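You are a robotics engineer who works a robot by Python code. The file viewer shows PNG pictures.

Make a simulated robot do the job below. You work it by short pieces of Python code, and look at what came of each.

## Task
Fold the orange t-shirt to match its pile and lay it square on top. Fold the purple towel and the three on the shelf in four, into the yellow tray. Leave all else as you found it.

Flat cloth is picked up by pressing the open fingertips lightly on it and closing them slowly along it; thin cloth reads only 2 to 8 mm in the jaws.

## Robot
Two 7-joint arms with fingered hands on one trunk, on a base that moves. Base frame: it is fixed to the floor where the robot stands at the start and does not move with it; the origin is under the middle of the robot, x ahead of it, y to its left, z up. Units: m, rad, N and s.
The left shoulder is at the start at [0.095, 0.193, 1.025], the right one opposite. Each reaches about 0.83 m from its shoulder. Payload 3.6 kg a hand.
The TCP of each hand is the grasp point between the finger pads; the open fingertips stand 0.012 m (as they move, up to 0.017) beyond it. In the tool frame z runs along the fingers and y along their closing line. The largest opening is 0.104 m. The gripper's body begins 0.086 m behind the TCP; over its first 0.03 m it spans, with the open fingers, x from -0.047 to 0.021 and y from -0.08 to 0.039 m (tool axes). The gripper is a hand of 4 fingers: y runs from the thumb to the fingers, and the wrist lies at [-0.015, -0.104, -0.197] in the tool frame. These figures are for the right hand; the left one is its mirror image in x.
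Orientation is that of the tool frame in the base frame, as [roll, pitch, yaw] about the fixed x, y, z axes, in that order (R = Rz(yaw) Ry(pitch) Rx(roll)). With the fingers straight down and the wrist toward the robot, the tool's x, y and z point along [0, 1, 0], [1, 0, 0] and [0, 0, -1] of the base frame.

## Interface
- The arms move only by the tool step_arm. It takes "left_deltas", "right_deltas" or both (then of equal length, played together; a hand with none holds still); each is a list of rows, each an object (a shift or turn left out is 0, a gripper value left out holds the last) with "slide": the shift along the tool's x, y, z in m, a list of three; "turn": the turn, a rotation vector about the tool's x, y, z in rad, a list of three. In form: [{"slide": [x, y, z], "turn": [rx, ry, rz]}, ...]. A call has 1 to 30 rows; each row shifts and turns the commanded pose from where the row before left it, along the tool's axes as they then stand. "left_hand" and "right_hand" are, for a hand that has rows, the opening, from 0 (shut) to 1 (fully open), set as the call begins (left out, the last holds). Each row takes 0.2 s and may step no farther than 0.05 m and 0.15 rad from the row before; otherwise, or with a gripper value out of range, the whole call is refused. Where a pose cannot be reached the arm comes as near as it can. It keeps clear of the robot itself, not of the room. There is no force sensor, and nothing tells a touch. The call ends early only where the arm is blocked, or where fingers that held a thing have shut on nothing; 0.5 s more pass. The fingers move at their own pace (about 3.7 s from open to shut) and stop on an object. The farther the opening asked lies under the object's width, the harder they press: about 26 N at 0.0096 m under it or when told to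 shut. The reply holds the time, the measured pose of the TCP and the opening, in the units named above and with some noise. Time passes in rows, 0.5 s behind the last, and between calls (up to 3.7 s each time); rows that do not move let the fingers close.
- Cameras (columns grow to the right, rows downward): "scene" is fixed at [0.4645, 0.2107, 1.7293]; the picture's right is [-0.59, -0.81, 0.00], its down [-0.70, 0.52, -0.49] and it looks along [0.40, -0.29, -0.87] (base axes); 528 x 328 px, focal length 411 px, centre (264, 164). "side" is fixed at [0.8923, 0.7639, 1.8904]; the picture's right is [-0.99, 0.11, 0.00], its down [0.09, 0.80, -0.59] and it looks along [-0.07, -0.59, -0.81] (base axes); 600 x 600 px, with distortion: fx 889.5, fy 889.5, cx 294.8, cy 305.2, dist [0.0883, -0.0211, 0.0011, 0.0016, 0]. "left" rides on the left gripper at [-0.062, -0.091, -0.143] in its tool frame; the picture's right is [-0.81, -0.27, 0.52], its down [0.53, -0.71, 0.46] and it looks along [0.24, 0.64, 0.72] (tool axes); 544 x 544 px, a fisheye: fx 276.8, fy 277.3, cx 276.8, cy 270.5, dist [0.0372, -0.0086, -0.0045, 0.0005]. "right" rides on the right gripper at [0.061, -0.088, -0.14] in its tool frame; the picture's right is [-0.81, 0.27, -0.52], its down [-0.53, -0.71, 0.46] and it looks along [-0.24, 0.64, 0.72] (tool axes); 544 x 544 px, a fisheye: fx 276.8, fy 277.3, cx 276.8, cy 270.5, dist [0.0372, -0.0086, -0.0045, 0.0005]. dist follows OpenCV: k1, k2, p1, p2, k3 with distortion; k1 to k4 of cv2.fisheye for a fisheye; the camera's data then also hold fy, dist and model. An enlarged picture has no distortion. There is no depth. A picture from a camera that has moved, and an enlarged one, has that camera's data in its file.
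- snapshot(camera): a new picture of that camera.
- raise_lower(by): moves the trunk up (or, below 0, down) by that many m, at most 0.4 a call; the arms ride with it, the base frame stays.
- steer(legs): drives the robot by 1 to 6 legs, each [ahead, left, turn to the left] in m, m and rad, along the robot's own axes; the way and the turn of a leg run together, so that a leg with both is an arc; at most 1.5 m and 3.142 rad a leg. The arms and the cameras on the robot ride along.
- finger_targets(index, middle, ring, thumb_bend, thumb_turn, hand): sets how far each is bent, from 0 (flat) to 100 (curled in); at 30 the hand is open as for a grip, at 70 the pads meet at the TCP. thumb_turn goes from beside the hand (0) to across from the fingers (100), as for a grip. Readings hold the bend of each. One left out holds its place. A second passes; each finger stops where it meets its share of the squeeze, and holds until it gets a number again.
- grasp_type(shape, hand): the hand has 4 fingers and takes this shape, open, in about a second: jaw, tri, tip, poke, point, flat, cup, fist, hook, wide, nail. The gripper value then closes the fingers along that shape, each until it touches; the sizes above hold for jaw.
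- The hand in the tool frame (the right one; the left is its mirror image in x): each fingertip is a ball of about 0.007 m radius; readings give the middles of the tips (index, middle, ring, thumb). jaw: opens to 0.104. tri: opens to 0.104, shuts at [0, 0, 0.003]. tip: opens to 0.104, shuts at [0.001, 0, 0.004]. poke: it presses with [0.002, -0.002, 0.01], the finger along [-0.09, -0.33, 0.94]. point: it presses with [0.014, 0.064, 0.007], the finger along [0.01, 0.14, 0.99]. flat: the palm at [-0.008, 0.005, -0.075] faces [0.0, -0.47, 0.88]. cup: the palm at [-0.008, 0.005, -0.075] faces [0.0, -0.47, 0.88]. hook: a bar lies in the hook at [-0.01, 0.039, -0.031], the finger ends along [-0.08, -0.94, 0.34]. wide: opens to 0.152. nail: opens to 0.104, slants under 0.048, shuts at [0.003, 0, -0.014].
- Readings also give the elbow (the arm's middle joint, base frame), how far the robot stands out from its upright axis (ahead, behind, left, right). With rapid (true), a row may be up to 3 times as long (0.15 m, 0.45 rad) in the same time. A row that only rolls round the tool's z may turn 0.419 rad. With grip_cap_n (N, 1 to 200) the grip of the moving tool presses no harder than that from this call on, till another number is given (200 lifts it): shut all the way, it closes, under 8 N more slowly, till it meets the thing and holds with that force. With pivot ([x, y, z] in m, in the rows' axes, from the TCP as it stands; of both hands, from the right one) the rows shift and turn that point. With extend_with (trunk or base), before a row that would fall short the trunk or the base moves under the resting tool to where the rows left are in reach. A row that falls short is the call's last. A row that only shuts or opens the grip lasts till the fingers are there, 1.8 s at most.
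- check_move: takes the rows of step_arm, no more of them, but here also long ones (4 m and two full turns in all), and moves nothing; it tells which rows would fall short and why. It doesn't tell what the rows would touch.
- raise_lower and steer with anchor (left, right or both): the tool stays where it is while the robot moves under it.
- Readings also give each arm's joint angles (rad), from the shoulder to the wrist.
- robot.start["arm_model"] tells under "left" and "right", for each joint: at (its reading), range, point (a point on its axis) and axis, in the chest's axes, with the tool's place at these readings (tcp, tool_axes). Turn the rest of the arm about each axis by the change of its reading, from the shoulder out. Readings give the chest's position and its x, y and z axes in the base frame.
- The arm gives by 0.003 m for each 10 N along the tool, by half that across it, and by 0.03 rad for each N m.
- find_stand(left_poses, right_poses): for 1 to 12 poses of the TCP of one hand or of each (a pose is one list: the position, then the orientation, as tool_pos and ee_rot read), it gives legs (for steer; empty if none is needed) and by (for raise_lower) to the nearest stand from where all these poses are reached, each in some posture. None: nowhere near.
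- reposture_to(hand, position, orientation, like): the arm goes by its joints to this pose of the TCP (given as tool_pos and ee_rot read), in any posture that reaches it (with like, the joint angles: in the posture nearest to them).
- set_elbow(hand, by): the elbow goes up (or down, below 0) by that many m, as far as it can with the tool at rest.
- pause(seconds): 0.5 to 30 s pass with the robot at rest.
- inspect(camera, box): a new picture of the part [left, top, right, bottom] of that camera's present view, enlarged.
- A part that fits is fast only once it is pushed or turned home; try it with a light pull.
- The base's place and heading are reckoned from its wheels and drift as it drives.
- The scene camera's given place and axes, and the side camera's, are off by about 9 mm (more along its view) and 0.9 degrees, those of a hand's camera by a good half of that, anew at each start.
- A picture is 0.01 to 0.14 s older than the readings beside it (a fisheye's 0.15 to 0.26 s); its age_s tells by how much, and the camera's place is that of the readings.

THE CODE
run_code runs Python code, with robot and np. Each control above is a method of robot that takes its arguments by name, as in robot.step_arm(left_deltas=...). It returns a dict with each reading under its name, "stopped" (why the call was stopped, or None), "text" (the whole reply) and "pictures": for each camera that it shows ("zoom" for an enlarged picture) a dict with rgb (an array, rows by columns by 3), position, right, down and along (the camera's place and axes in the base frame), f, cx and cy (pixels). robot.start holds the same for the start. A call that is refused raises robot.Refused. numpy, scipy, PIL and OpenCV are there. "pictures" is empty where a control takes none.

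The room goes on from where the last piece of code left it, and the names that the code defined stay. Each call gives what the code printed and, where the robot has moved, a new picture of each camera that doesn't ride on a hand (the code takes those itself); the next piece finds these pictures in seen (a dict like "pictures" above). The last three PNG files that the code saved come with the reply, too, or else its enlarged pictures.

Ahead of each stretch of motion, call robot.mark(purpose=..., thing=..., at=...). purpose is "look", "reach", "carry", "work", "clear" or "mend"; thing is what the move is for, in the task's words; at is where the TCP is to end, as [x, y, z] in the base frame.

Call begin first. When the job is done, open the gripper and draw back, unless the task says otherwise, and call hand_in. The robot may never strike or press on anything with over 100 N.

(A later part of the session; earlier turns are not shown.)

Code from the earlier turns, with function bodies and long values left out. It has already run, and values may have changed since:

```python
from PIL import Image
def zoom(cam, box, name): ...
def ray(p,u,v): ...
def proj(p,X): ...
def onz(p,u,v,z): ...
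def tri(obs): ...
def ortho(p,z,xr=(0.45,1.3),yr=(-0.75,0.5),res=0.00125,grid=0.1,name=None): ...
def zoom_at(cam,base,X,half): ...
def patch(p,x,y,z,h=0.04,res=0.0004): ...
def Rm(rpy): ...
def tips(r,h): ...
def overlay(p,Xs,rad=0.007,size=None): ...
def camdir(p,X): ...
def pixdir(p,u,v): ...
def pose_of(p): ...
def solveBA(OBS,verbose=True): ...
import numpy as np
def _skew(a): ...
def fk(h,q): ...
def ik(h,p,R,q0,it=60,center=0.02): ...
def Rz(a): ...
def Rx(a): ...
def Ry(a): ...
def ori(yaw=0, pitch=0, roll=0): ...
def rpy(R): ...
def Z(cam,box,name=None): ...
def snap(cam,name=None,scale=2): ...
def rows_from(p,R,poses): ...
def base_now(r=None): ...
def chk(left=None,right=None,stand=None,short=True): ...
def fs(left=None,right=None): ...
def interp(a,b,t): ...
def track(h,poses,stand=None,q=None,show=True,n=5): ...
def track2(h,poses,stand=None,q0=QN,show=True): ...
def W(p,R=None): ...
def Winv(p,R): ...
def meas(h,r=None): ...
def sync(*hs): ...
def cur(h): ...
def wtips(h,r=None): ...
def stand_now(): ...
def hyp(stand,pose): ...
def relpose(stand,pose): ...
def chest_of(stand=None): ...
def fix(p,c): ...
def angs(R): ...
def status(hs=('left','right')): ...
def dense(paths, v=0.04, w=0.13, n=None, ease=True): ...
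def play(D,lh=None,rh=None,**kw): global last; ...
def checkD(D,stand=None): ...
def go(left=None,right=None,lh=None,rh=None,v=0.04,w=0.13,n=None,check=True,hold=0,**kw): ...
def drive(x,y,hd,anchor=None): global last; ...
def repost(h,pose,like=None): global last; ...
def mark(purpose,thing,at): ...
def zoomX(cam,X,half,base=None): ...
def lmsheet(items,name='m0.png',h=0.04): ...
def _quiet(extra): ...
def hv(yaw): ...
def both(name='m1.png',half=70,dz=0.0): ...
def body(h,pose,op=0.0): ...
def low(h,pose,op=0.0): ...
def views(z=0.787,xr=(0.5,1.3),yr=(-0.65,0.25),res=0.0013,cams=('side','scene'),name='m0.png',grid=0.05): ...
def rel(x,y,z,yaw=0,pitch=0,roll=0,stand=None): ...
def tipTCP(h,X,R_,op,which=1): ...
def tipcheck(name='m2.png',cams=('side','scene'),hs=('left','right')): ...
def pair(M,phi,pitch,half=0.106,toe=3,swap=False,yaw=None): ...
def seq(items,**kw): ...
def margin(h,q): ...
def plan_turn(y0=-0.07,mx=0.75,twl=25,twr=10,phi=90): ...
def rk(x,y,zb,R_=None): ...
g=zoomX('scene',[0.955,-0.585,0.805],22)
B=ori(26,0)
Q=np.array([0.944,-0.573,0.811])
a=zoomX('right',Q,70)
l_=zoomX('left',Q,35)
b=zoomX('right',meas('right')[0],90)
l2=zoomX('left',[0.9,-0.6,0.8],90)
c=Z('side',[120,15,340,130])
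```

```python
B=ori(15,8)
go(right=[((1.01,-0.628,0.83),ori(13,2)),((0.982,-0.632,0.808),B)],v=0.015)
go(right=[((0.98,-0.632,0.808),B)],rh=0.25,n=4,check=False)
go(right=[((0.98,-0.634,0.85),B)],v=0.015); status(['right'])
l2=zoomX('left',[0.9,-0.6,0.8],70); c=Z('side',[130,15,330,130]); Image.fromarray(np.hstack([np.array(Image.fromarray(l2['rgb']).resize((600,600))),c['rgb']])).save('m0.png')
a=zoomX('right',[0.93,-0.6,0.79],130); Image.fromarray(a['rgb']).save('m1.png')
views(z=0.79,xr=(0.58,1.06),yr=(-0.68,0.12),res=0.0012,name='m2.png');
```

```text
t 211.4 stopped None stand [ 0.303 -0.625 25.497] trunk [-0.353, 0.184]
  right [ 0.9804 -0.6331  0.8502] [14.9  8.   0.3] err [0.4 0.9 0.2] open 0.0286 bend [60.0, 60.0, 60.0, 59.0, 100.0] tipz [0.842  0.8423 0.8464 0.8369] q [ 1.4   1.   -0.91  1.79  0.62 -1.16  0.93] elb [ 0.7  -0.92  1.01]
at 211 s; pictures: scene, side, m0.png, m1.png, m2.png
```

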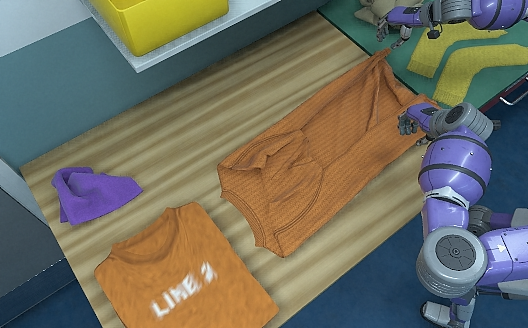

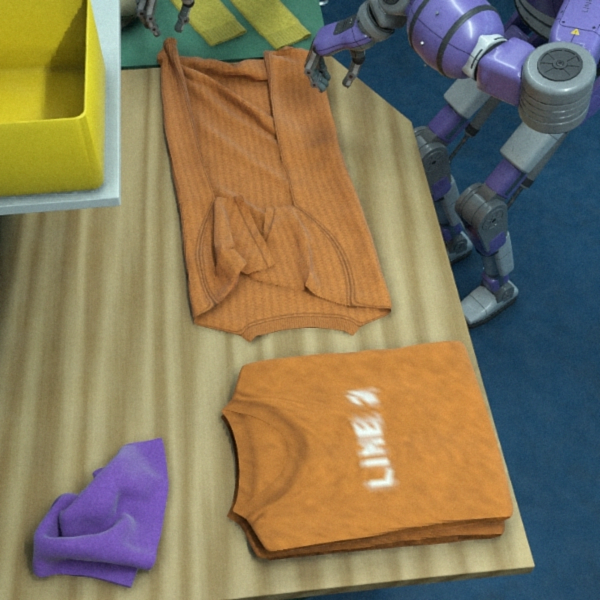

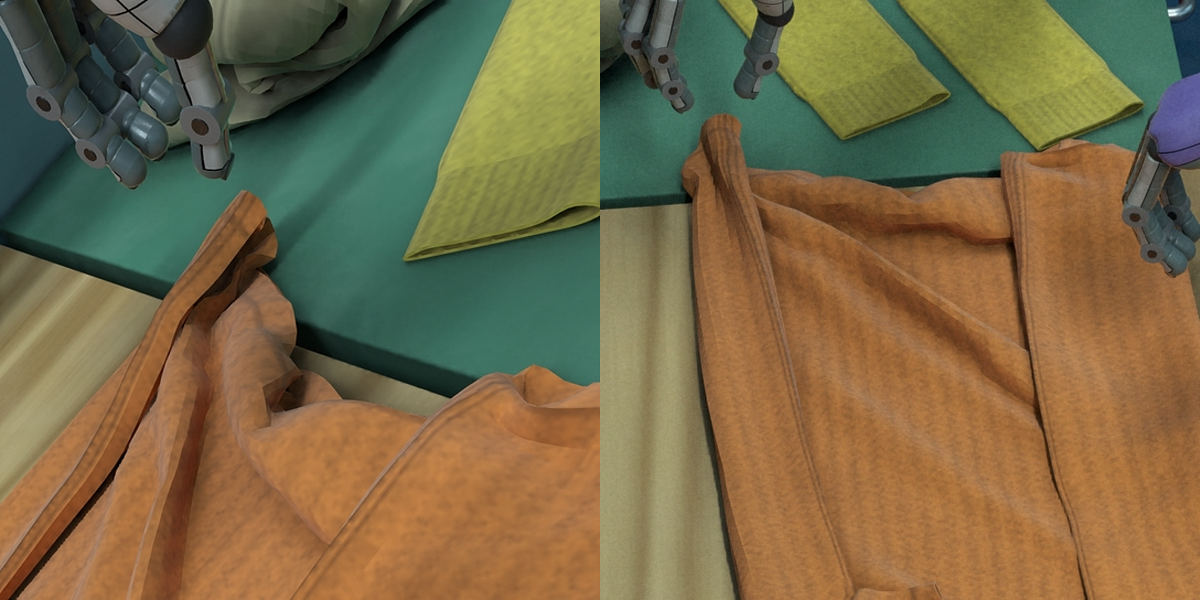

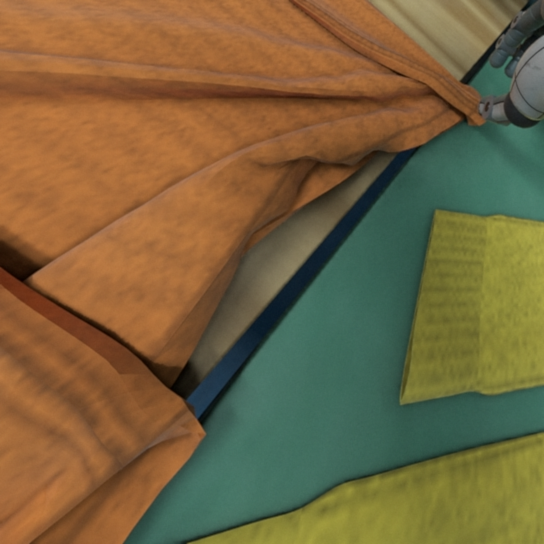

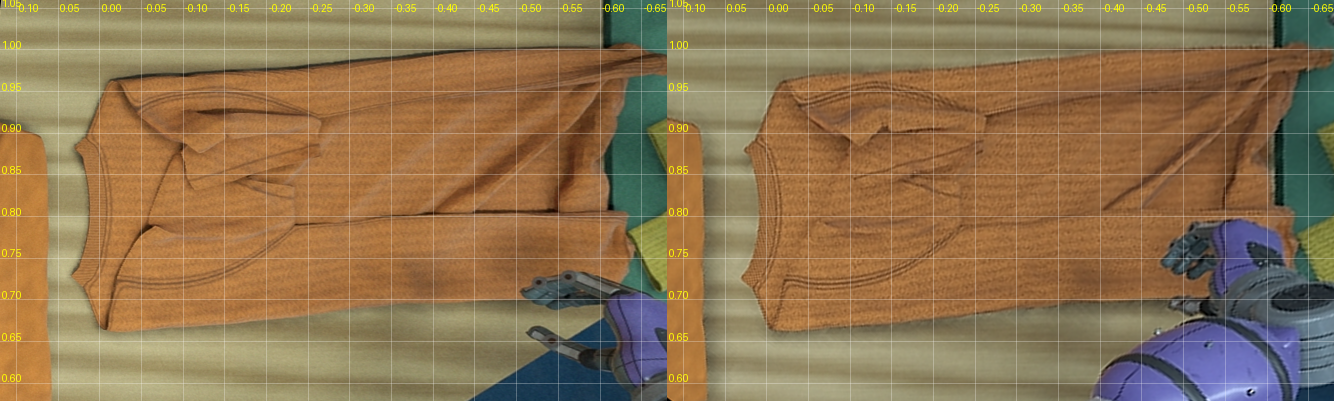

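```python
import time, inspect as _insp
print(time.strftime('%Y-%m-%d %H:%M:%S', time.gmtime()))
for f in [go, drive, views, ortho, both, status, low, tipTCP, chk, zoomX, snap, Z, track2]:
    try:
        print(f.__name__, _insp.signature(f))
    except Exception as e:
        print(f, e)
status()
views(0.79,(0.55,1.15),(-0.75,0.15),0.001,'v.png')
```

```text
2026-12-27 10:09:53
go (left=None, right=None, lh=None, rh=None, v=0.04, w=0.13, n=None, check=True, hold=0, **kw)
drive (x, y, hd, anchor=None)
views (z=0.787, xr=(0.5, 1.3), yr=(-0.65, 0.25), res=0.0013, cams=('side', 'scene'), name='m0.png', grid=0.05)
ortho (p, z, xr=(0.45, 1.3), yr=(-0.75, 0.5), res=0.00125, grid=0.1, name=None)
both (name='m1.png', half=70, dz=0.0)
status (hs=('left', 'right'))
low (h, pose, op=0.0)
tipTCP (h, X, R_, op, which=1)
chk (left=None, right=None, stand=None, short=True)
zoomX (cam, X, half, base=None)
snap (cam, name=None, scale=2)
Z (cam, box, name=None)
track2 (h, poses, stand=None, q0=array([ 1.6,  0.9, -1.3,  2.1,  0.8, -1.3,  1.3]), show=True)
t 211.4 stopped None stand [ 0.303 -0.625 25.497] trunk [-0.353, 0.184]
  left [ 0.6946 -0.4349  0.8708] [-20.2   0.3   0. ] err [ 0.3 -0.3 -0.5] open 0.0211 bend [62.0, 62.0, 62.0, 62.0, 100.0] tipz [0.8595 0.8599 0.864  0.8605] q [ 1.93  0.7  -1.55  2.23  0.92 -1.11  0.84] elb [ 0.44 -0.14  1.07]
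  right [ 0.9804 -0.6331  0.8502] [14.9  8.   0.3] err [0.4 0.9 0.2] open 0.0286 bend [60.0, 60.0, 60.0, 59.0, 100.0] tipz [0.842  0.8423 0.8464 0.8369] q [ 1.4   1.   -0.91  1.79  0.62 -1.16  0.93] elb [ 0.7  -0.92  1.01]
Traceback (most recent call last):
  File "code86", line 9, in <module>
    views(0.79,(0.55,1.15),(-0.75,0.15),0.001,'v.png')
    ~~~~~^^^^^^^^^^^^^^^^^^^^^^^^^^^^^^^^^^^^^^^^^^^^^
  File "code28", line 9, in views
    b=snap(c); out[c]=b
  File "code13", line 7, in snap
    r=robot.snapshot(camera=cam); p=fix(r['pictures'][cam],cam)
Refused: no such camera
at 211 s; pictures: none, as the robot has not moved
```

```python
o=views(0.79,(0.55,1.15),(-0.75,0.15),0.001,name='v.png')
p=snap('side','side.png')
p=snap('scene','scene.png')
```

```text
at 211 s; pictures: v.png, side.png, scene.png
```

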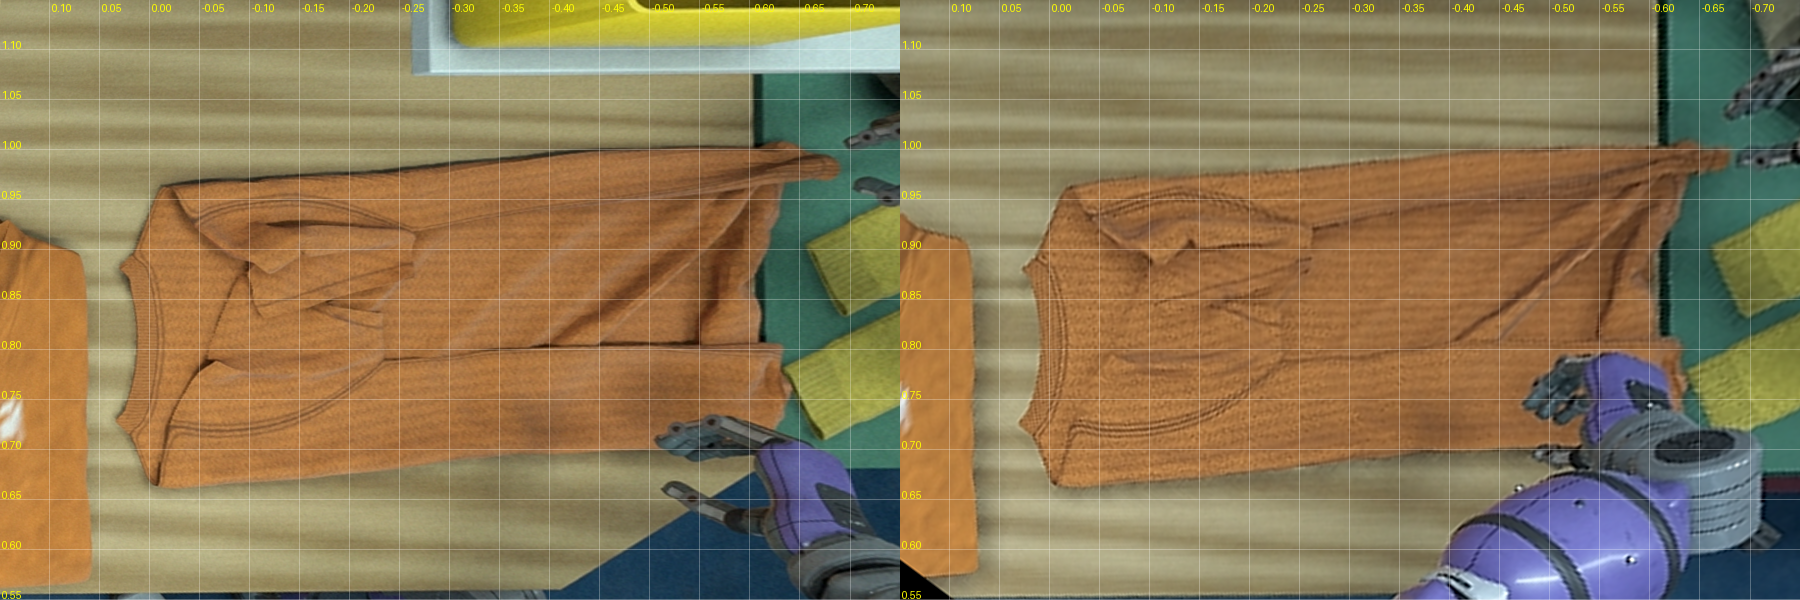

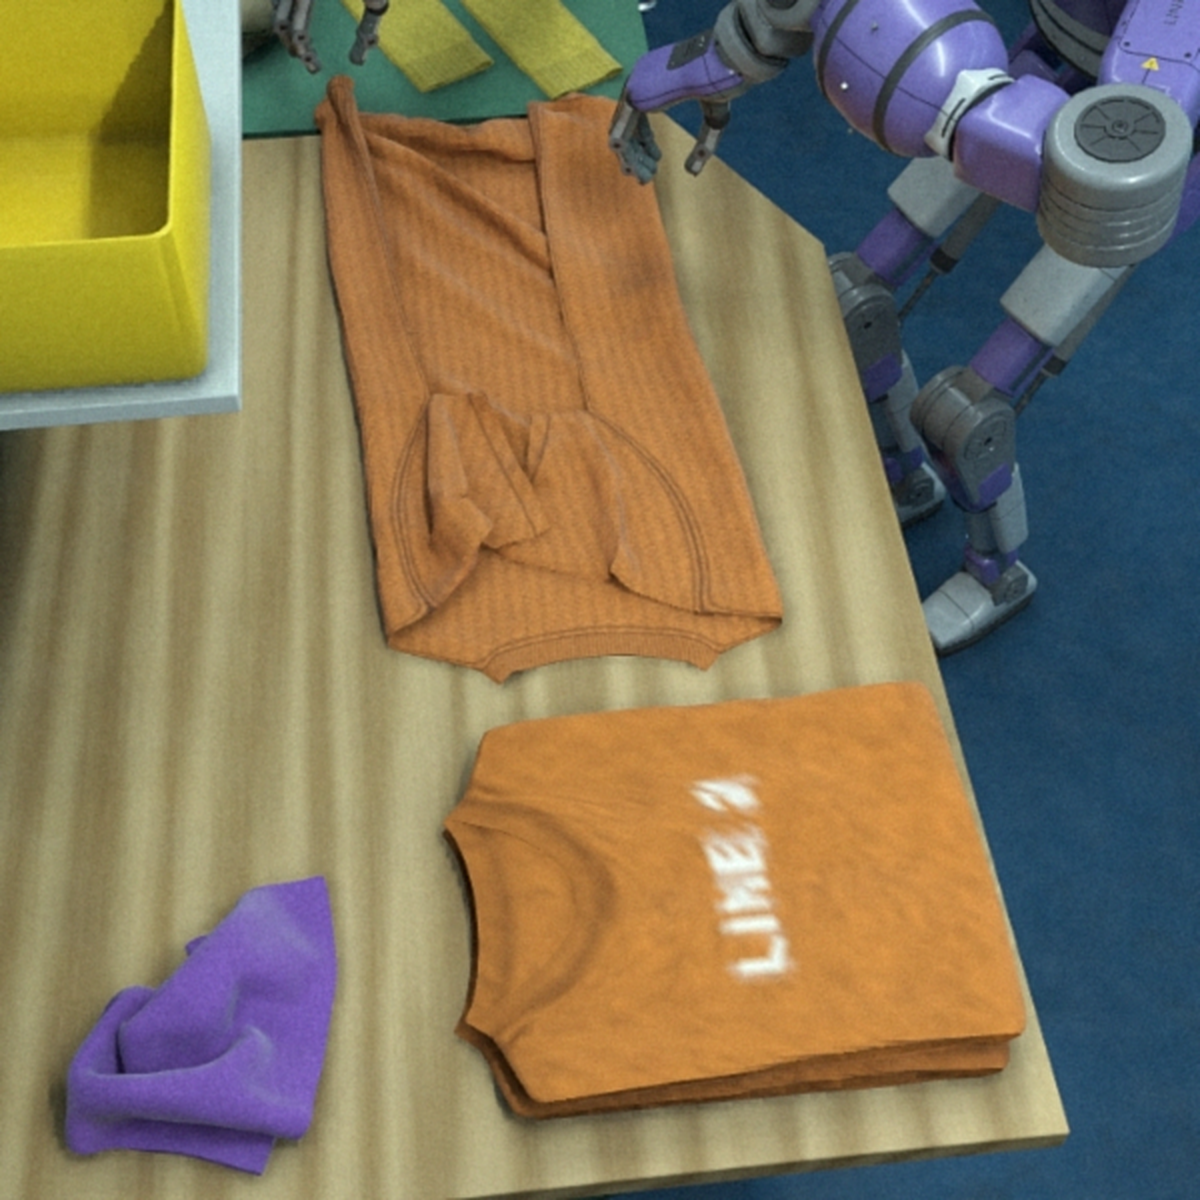

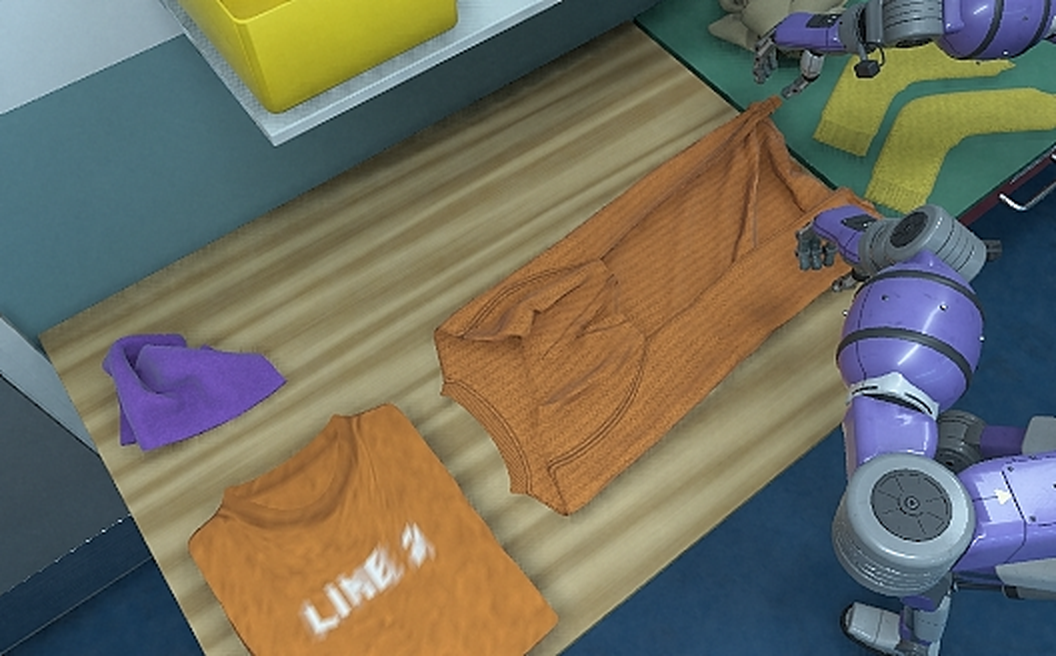

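```python
p=snap('right','r.png')
a=zoomX('side',(0.96,-0.6,0.8),55)
b=zoomX('scene',(0.96,-0.6,0.8),40)
from PIL import Image
print(a['rgb'].shape,b['rgb'].shape)
Image.fromarray(a['rgb']).save('za.png'); Image.fromarray(b['rgb']).save('zb.png')
```

```text
(600, 600, 3) (328, 528, 3)
at 211 s; pictures: r.png, za.png, zb.png
```

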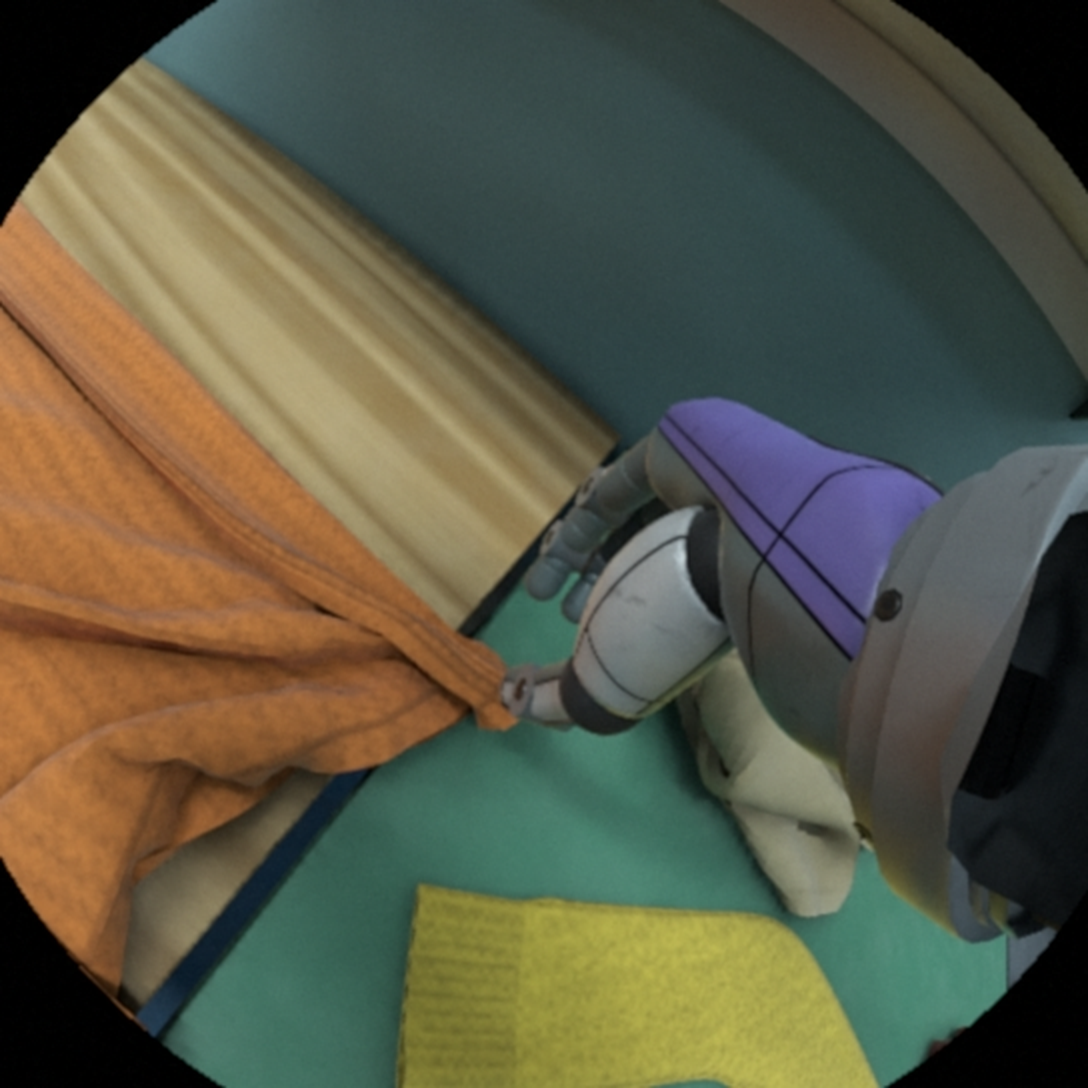

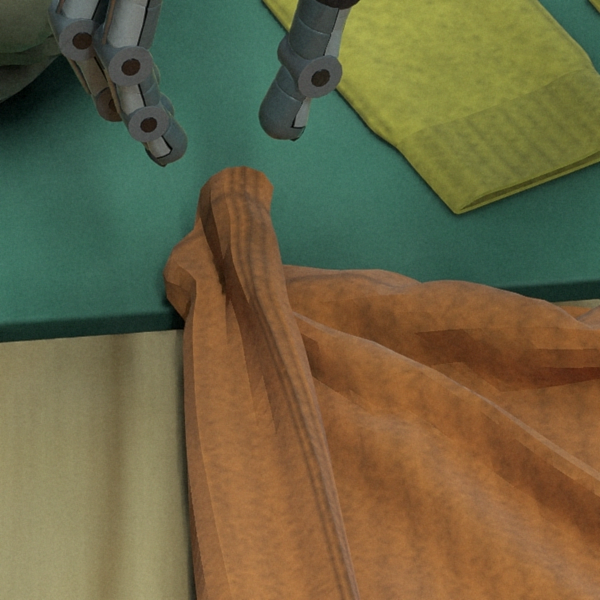

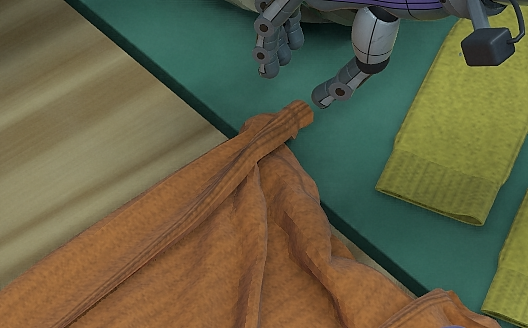

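```python
print(tri([(a,237,170),(b,306,106)]))
# along the seam
for (u,v) in [(245,210),(255,250),(275,310),(300,390)]:
    best=None
    for z in np.arange(0.785,0.85,0.005):
        X=onz(a,u,v,z); print((u,v),round(z,3),np.round(X,3),np.round(proj(b,X),0)) if abs(z-0.79)<1e-6 or abs(z-0.805)<1e-6 or abs(z-0.82)<1e-6 else None
print(wtips('right'))
for X in wtips('right'): print(np.round(proj(a,X),0),np.round(proj(b,X),0))
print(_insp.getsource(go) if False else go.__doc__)
```

```text
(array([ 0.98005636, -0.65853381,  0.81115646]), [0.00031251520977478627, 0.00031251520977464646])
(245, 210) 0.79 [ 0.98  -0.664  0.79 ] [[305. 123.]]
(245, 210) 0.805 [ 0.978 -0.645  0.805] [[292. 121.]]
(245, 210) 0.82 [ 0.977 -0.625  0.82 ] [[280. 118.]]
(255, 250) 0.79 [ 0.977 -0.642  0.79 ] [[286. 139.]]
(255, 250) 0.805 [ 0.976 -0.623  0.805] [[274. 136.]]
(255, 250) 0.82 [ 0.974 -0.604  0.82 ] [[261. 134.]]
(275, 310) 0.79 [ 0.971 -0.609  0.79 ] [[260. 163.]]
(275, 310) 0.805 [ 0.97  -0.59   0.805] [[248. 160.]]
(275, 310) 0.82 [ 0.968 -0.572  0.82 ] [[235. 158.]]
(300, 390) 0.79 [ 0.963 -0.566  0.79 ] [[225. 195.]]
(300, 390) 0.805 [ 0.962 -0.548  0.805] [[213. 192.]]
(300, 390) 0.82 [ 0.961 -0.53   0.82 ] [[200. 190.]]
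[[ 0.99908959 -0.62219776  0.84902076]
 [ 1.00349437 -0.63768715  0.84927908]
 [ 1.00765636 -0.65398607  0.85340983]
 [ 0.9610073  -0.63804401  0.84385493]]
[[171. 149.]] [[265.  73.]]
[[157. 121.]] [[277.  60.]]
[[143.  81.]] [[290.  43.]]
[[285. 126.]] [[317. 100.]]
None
at 211 s; pictures: none, as the robot has not moved
```

```python
a2=zoomX('side',(0.89,-0.12,0.79),75)
b2=zoomX('scene',(0.89,-0.12,0.79),50)
Image.fromarray(a2['rgb']).resize((1200,1200),Image.LANCZOS).save('za.png'); Image.fromarray(b2['rgb']).resize((1320,820),Image.LANCZOS).save('zb.png')
pl=snap('left','l.png')
```

```text
at 211 s; pictures: za.png, zb.png, l.png
```

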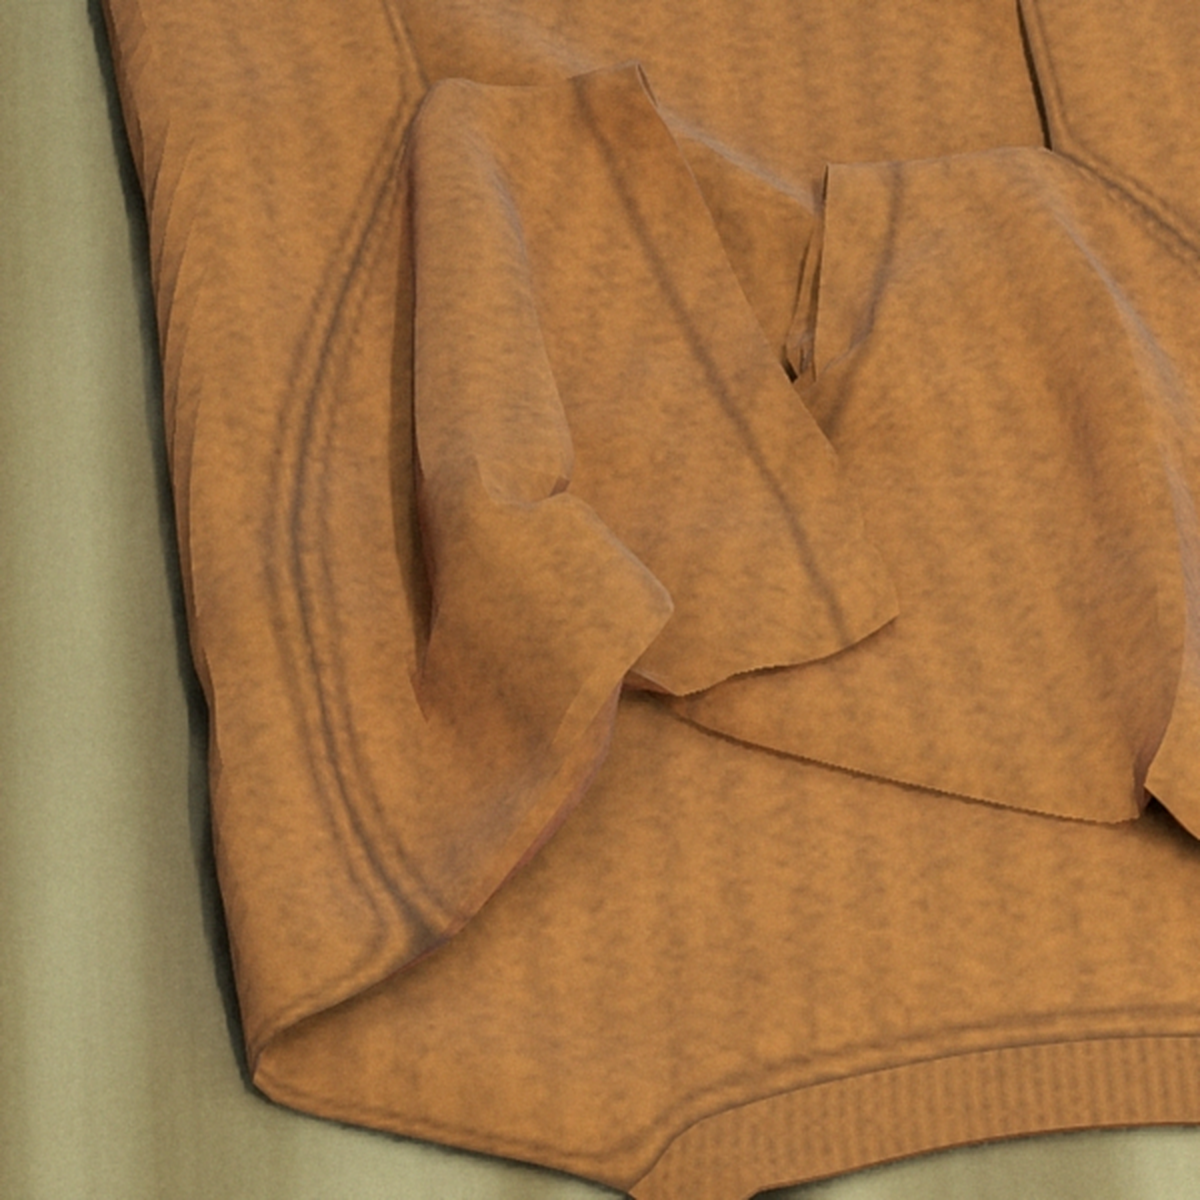

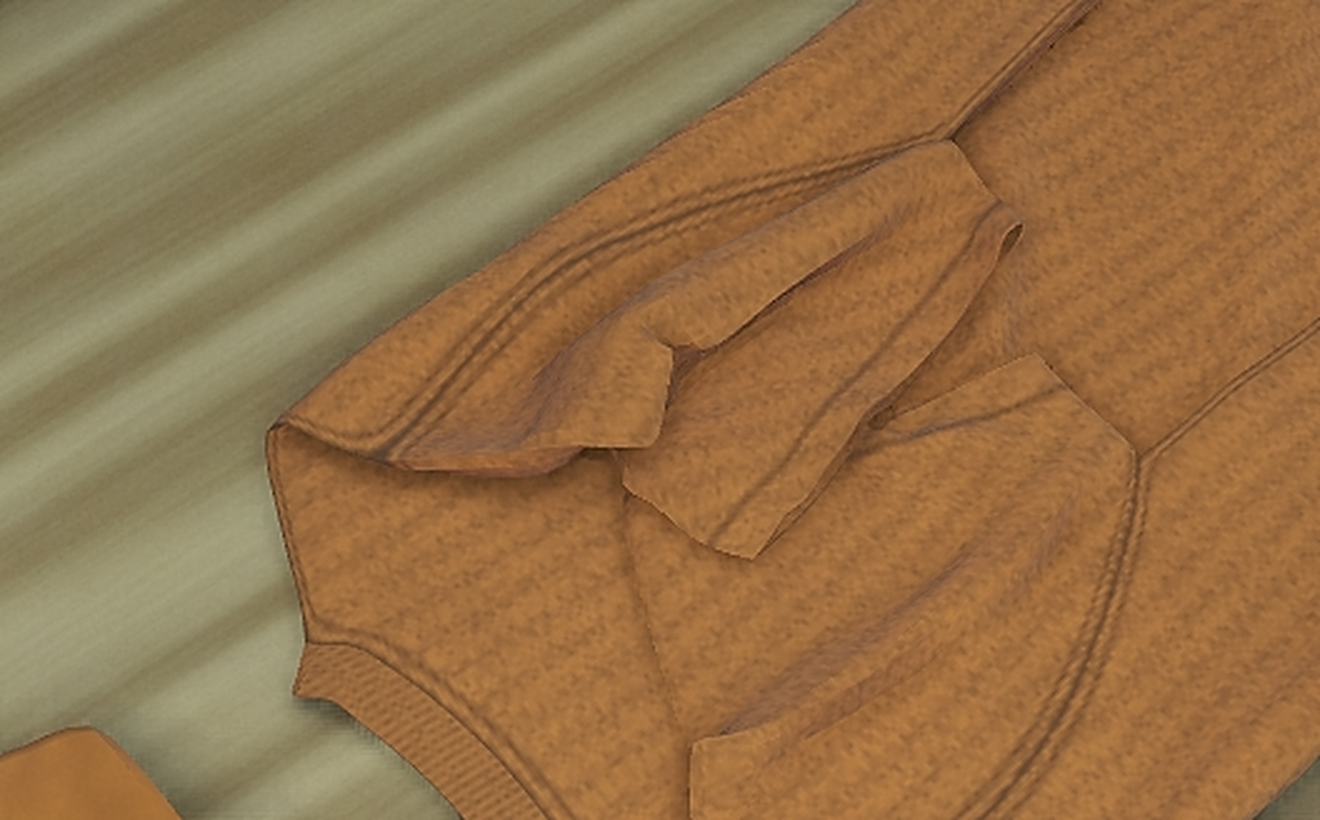

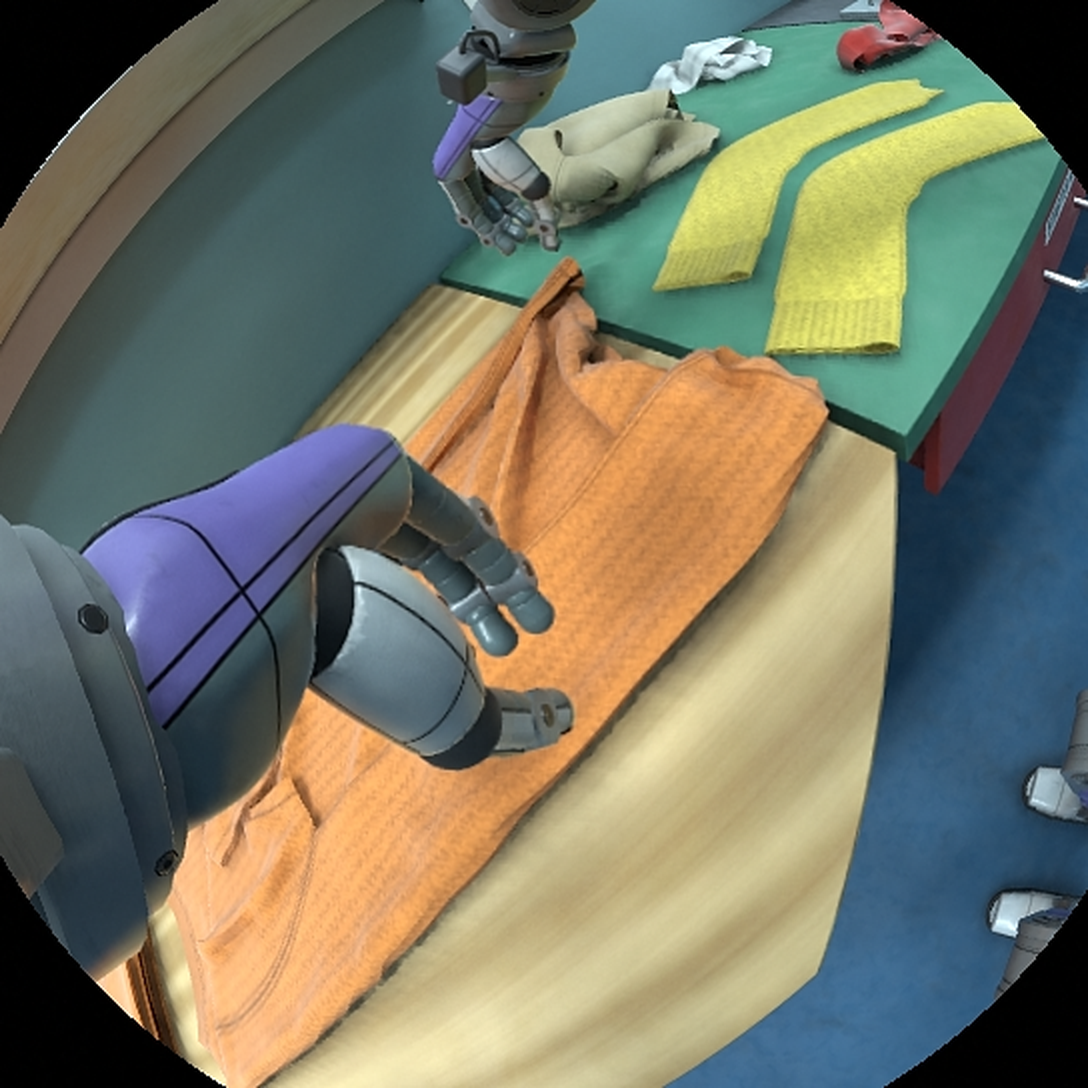

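```python
pts={'ridge corner':((672,605),(655,445)),'kink':((567,490),(672,348)),'tip':((897,617),(752,558)),'cuff low':((640,65),(1021,224)),'ridge end':((455,80),(950,141)),'shoulder':((258,1070),(272,428)),'sl seam':((440,940),(390,460)),'near ridge':((1147,782),(692,743)),'near cuff':((828,165),(1035,354)),'pleat base':((682,695),(624,485))}
for k,(u,v) in pts.items():
    X,e=tri([(a2,u[0]/2,u[1]/2),(b2,v[0]/2.5,v[1]/2.5)]); print(k,np.round(X,3),round(e[0],4))
Rr=ori(15,8); 
print(chk(left=[((0.80,-0.25,0.87),ori(10,10)),((0.905,-0.13,0.84),ori(20,15)),((0.905,-0.13,0.805),ori(20,15))]))
```

```text
ridge corner [ 0.877 -0.108  0.804] 0.0001
kink [ 0.896 -0.128  0.817] 0.0002
tip [ 0.833 -0.113  0.789] 0.0003
cuff low [ 0.873 -0.253  0.802] 0.0001
ridge end [ 0.912 -0.255  0.801] 0.0011
shoulder [ 0.963 -0.019  0.786] 0.0003
sl seam [ 0.927 -0.041  0.793] 0.0005
near ridge [ 0.79  -0.056  0.802] 0.0002
near cuff [ 0.836 -0.23   0.793] 0.0
pleat base [ 0.877 -0.095  0.792] 0.0001
every row is in reach
at 211 s; pictures: scene, side
```

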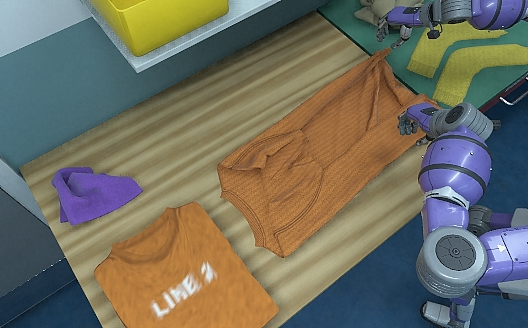

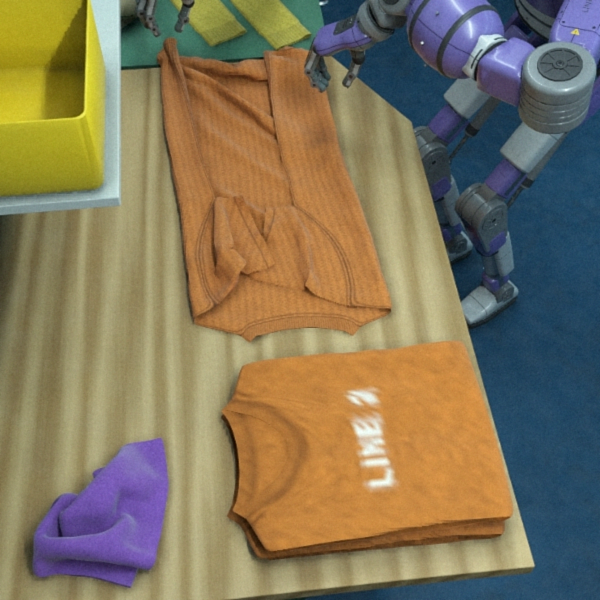

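```python
for yaw,pit in [(15,3),(20,5),(25,6),(20,8)]:
    Rl=ori(yaw,pit)
    print(yaw,pit,chk(left=[((0.82,-0.24,0.875),ori(yaw-8,pit)),((0.897,-0.135,0.845),Rl),((0.897,-0.135,0.805),Rl)]), low('left',((0.897,-0.135,0.805),Rl),0.06))
print(chk(right=[((0.977,-0.630,0.812),ori(10,4)),((0.96,-0.625,0.85),ori(10,4)),((0.872,-0.607,0.81),ori(10,4))]))
```

```text
15 3 every row is in reach {'cam': 0.92, 'wrist': 0.946, 'thumbbase': 0.858, 'thumb': 0.793, 'index': 0.796, 'ring': 0.8, 'knuckle': 0.864, 'knuckle2': 0.864}
20 5 every row is in reach {'cam': 0.917, 'wrist': 0.942, 'thumbbase': 0.856, 'thumb': 0.792, 'index': 0.797, 'ring': 0.801, 'knuckle': 0.865, 'knuckle2': 0.865}
25 6 every row is in reach {'cam': 0.915, 'wrist': 0.94, 'thumbbase': 0.855, 'thumb': 0.791, 'index': 0.798, 'ring': 0.802, 'knuckle': 0.866, 'knuckle2': 0.866}
20 8 every row is in reach {'cam': 0.911, 'wrist': 0.936, 'thumbbase': 0.853, 'thumb': 0.79, 'index': 0.799, 'ring': 0.803, 'knuckle': 0.866, 'knuckle2': 0.866}
every row is in reach
at 211 s; pictures: scene, side
```

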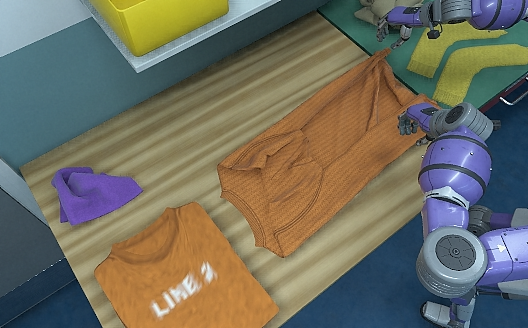

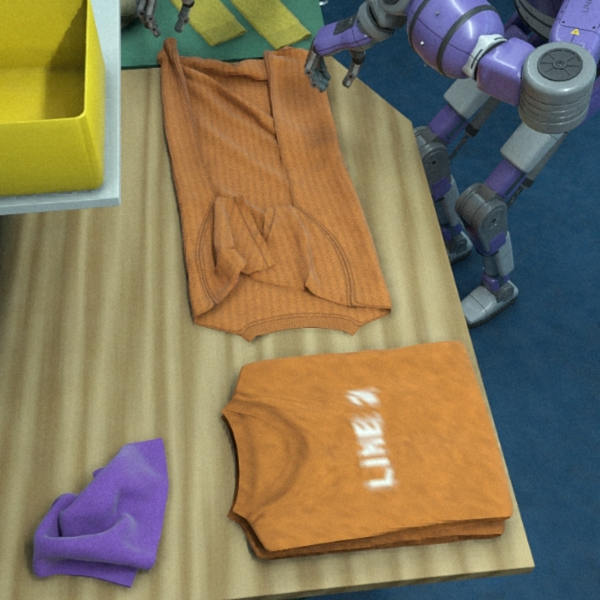

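```python
mark('mend','orange t-shirt far flap',(0.897,-0.135,0.804))
Rl=ori(12,2); Rr=ori(10,4)
ok=go(left=[((0.82,-0.24,0.872),ori(2,2)),((0.897,-0.135,0.845),Rl),((0.897,-0.135,0.804),Rl)],
      right=[((0.979,-0.632,0.846),ori(13,6)),((0.977,-0.630,0.835),Rr),((0.977,-0.629,0.811),Rr)],lh=0.58,rh=0.36,v=0.035)
status()
both('m1.png')
```

```text
t 214.4 stopped None stand [ 0.303 -0.625 25.497] trunk [-0.353, 0.184]
  left [ 0.8955 -0.1344  0.8036] [12.   1.8  0.4] err [-1.5  0.6 -0.4] open 0.0589 bend [47.0, 47.0, 47.0, 48.0, 100.0] tipz [0.7939 0.7934 0.7985 0.7922] q [ 1.87  0.43 -1.47  0.78  1.29 -0.74  0.18] elb [ 0.5  -0.2   1.05]
  right [ 0.9773 -0.6275  0.8111] [10.   4.2  0.1] err [0.3 1.5 0.1] open 0.0382 bend [56.0, 56.0, 55.0, 55.0, 100.0] tipz [0.8027 0.802  0.8061 0.7992] q [ 1.4   0.93 -0.96  1.71  0.58 -1.2   1.01] elb [ 0.7 -0.9  1. ]
at 214 s; pictures: scene, side, m1.png
```

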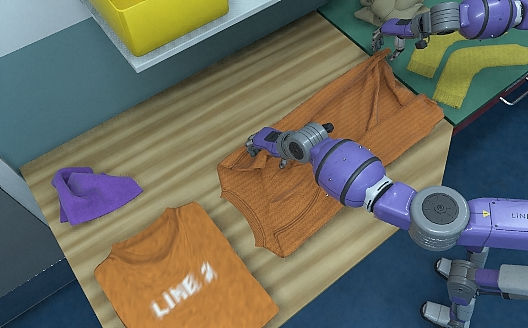

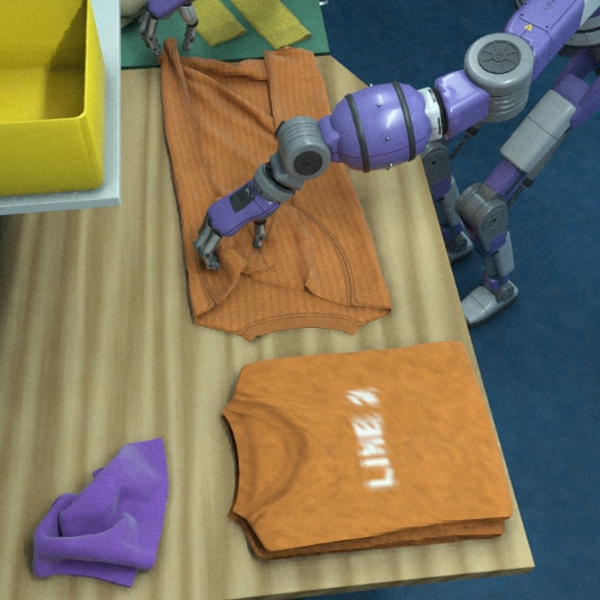

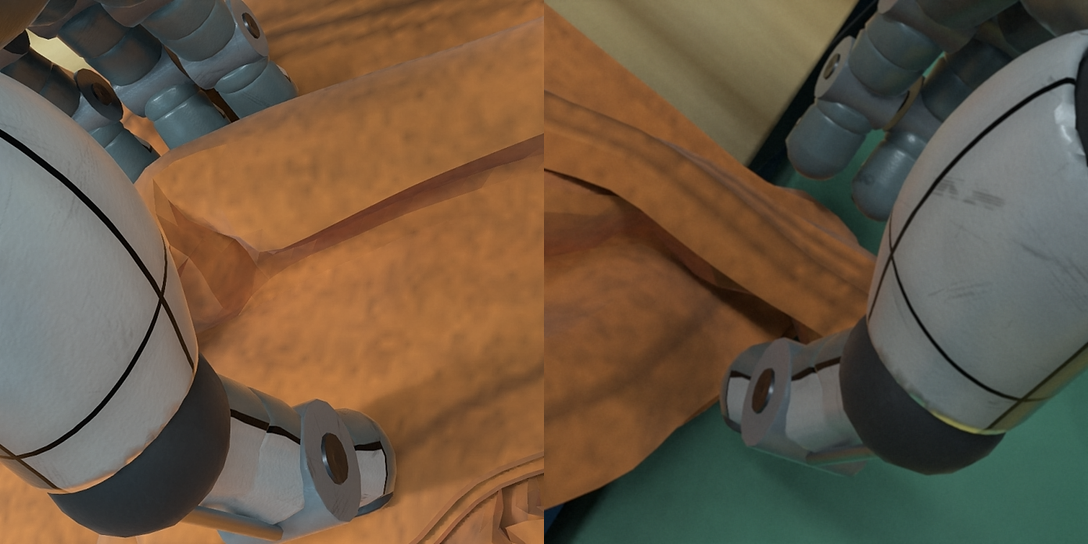

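```python
ok=go(left=[((0.897,-0.135,0.804),Rl)],right=[((0.977,-0.629,0.810),Rr)],lh=0,rh=0,n=9,hold=2)
mark('work','orange t-shirt far flap',(0.825,-0.097,0.81))
ok=go(left=[((0.888,-0.13,0.822),Rl),((0.872,-0.122,0.83),Rl)],right=[((0.968,-0.627,0.83),Rr),((0.945,-0.622,0.845),Rr)],v=0.015)
status()
both('m1.png',half=110)
o=views(0.79,(0.55,1.15),(-0.75,0.15),0.001,name='v.png')
```

```text
t 220.9 stopped None stand [ 0.303 -0.625 25.497] trunk [-0.353, 0.184]
  left [ 0.8711 -0.1212  0.8293] [12.   1.8  0.4] err [-0.9  0.8 -0.7] open 0.0 bend [69.0, 71.0, 72.0, 70.0, 100.0] tipz [0.8175 0.8192 0.8219 0.8183] q [ 1.9   0.56 -1.47  0.98  1.26 -0.79  0.25] elb [ 0.48 -0.17  1.06]
  right [ 0.9457 -0.6216  0.8454] [9.9 4.2 0. ] err [0.7 0.4 0.4] open 0.0 bend [69.0, 71.0, 72.0, 70.0, 100.0] tipz [0.8344 0.8335 0.8382 0.8346] q [ 1.41  0.97 -0.93  1.88  0.6  -1.33  1.06] elb [ 0.7  -0.92  1.01]
at 221 s; pictures: scene, side, m1.png, v.png
```

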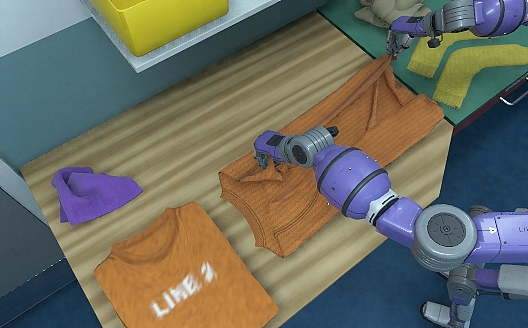

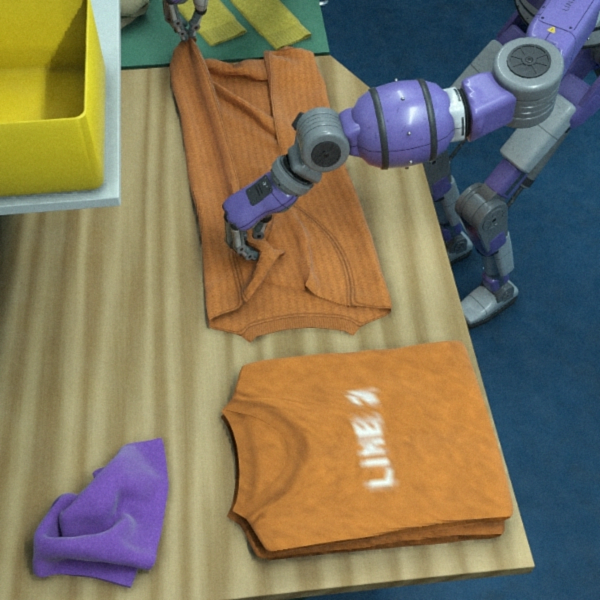

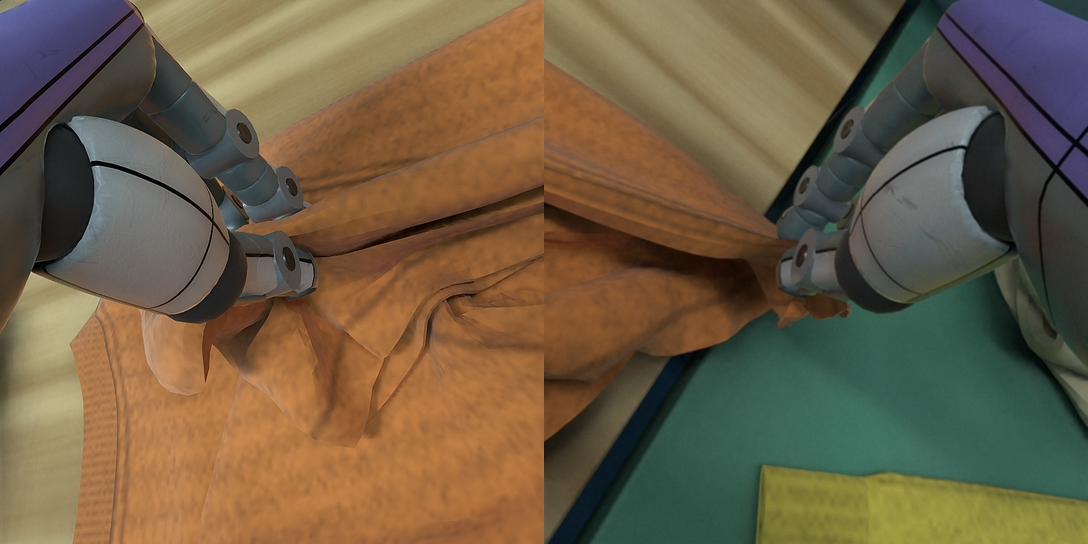

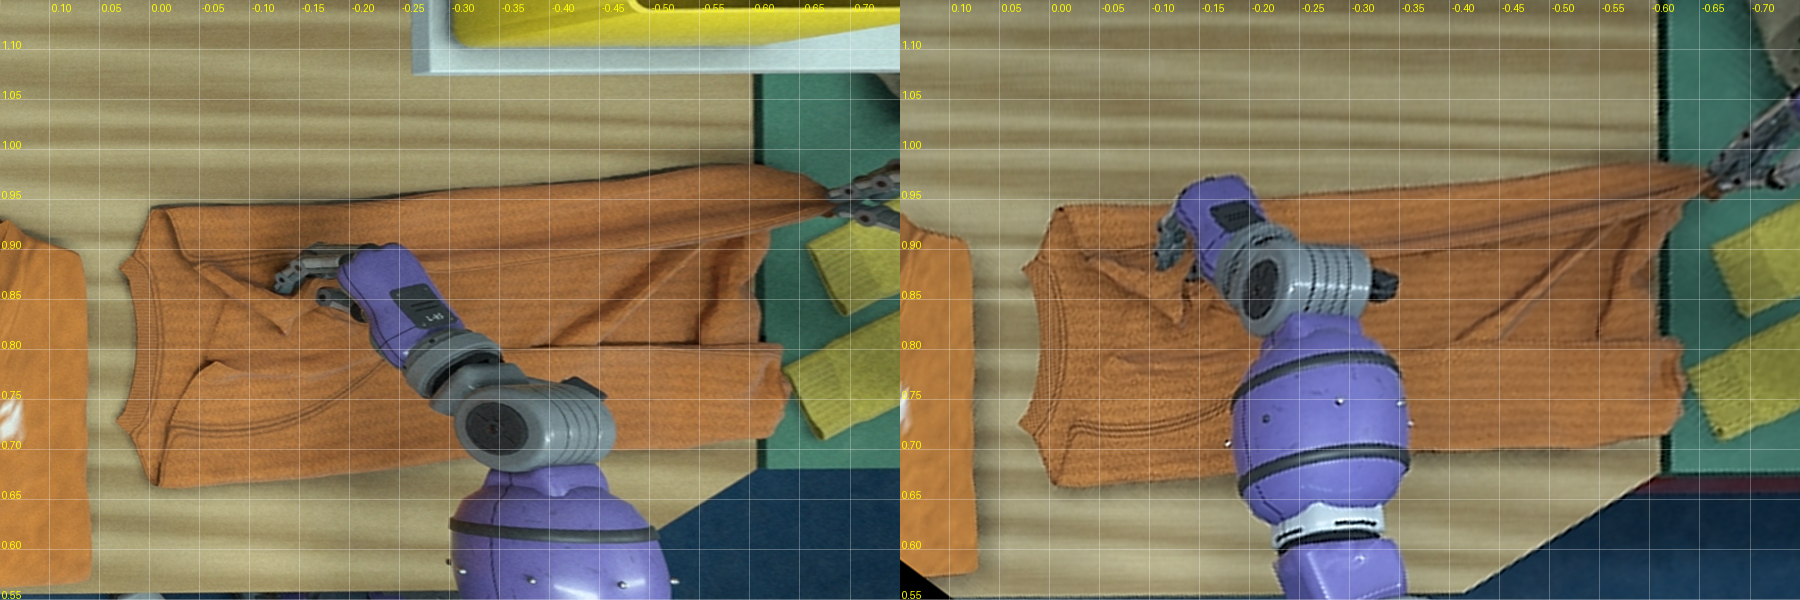

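```python
ok=go(left=[((0.862,-0.118,0.822),Rl),((0.855,-0.116,0.808),Rl)],right=[((0.915,-0.619,0.835),Rr),((0.895,-0.617,0.81),Rr)],v=0.015)
status()
both('m1.png',half=130)
o=views(0.79,(0.55,1.15),(-0.75,0.15),0.001,name='v.png')
```

```text
t 222.6 stopped None stand [ 0.303 -0.625 25.497] trunk [-0.353, 0.184]
  left [ 0.8538 -0.1158  0.8076] [12.   1.8  0.4] err [-1.2  0.2 -0.4] open 0.0 bend [69.0, 71.0, 72.0, 70.0, 100.0] tipz [0.7958 0.7975 0.8002 0.7966] q [ 1.85  0.62 -1.47  1.04  1.23 -0.75  0.28] elb [ 0.46 -0.16  1.05]
  right [ 0.8952 -0.6163  0.8099] [10.   4.2  0. ] err [ 0.2  0.7 -0.1] open 0.0 bend [69.0, 71.0, 72.0, 70.0, 100.0] tipz [0.7989 0.798  0.8027 0.7991] q [ 1.28  0.99 -0.96  2.04  0.47 -1.36  1.21] elb [ 0.69 -0.93  0.99]
at 223 s; pictures: scene, side, m1.png, v.png
```

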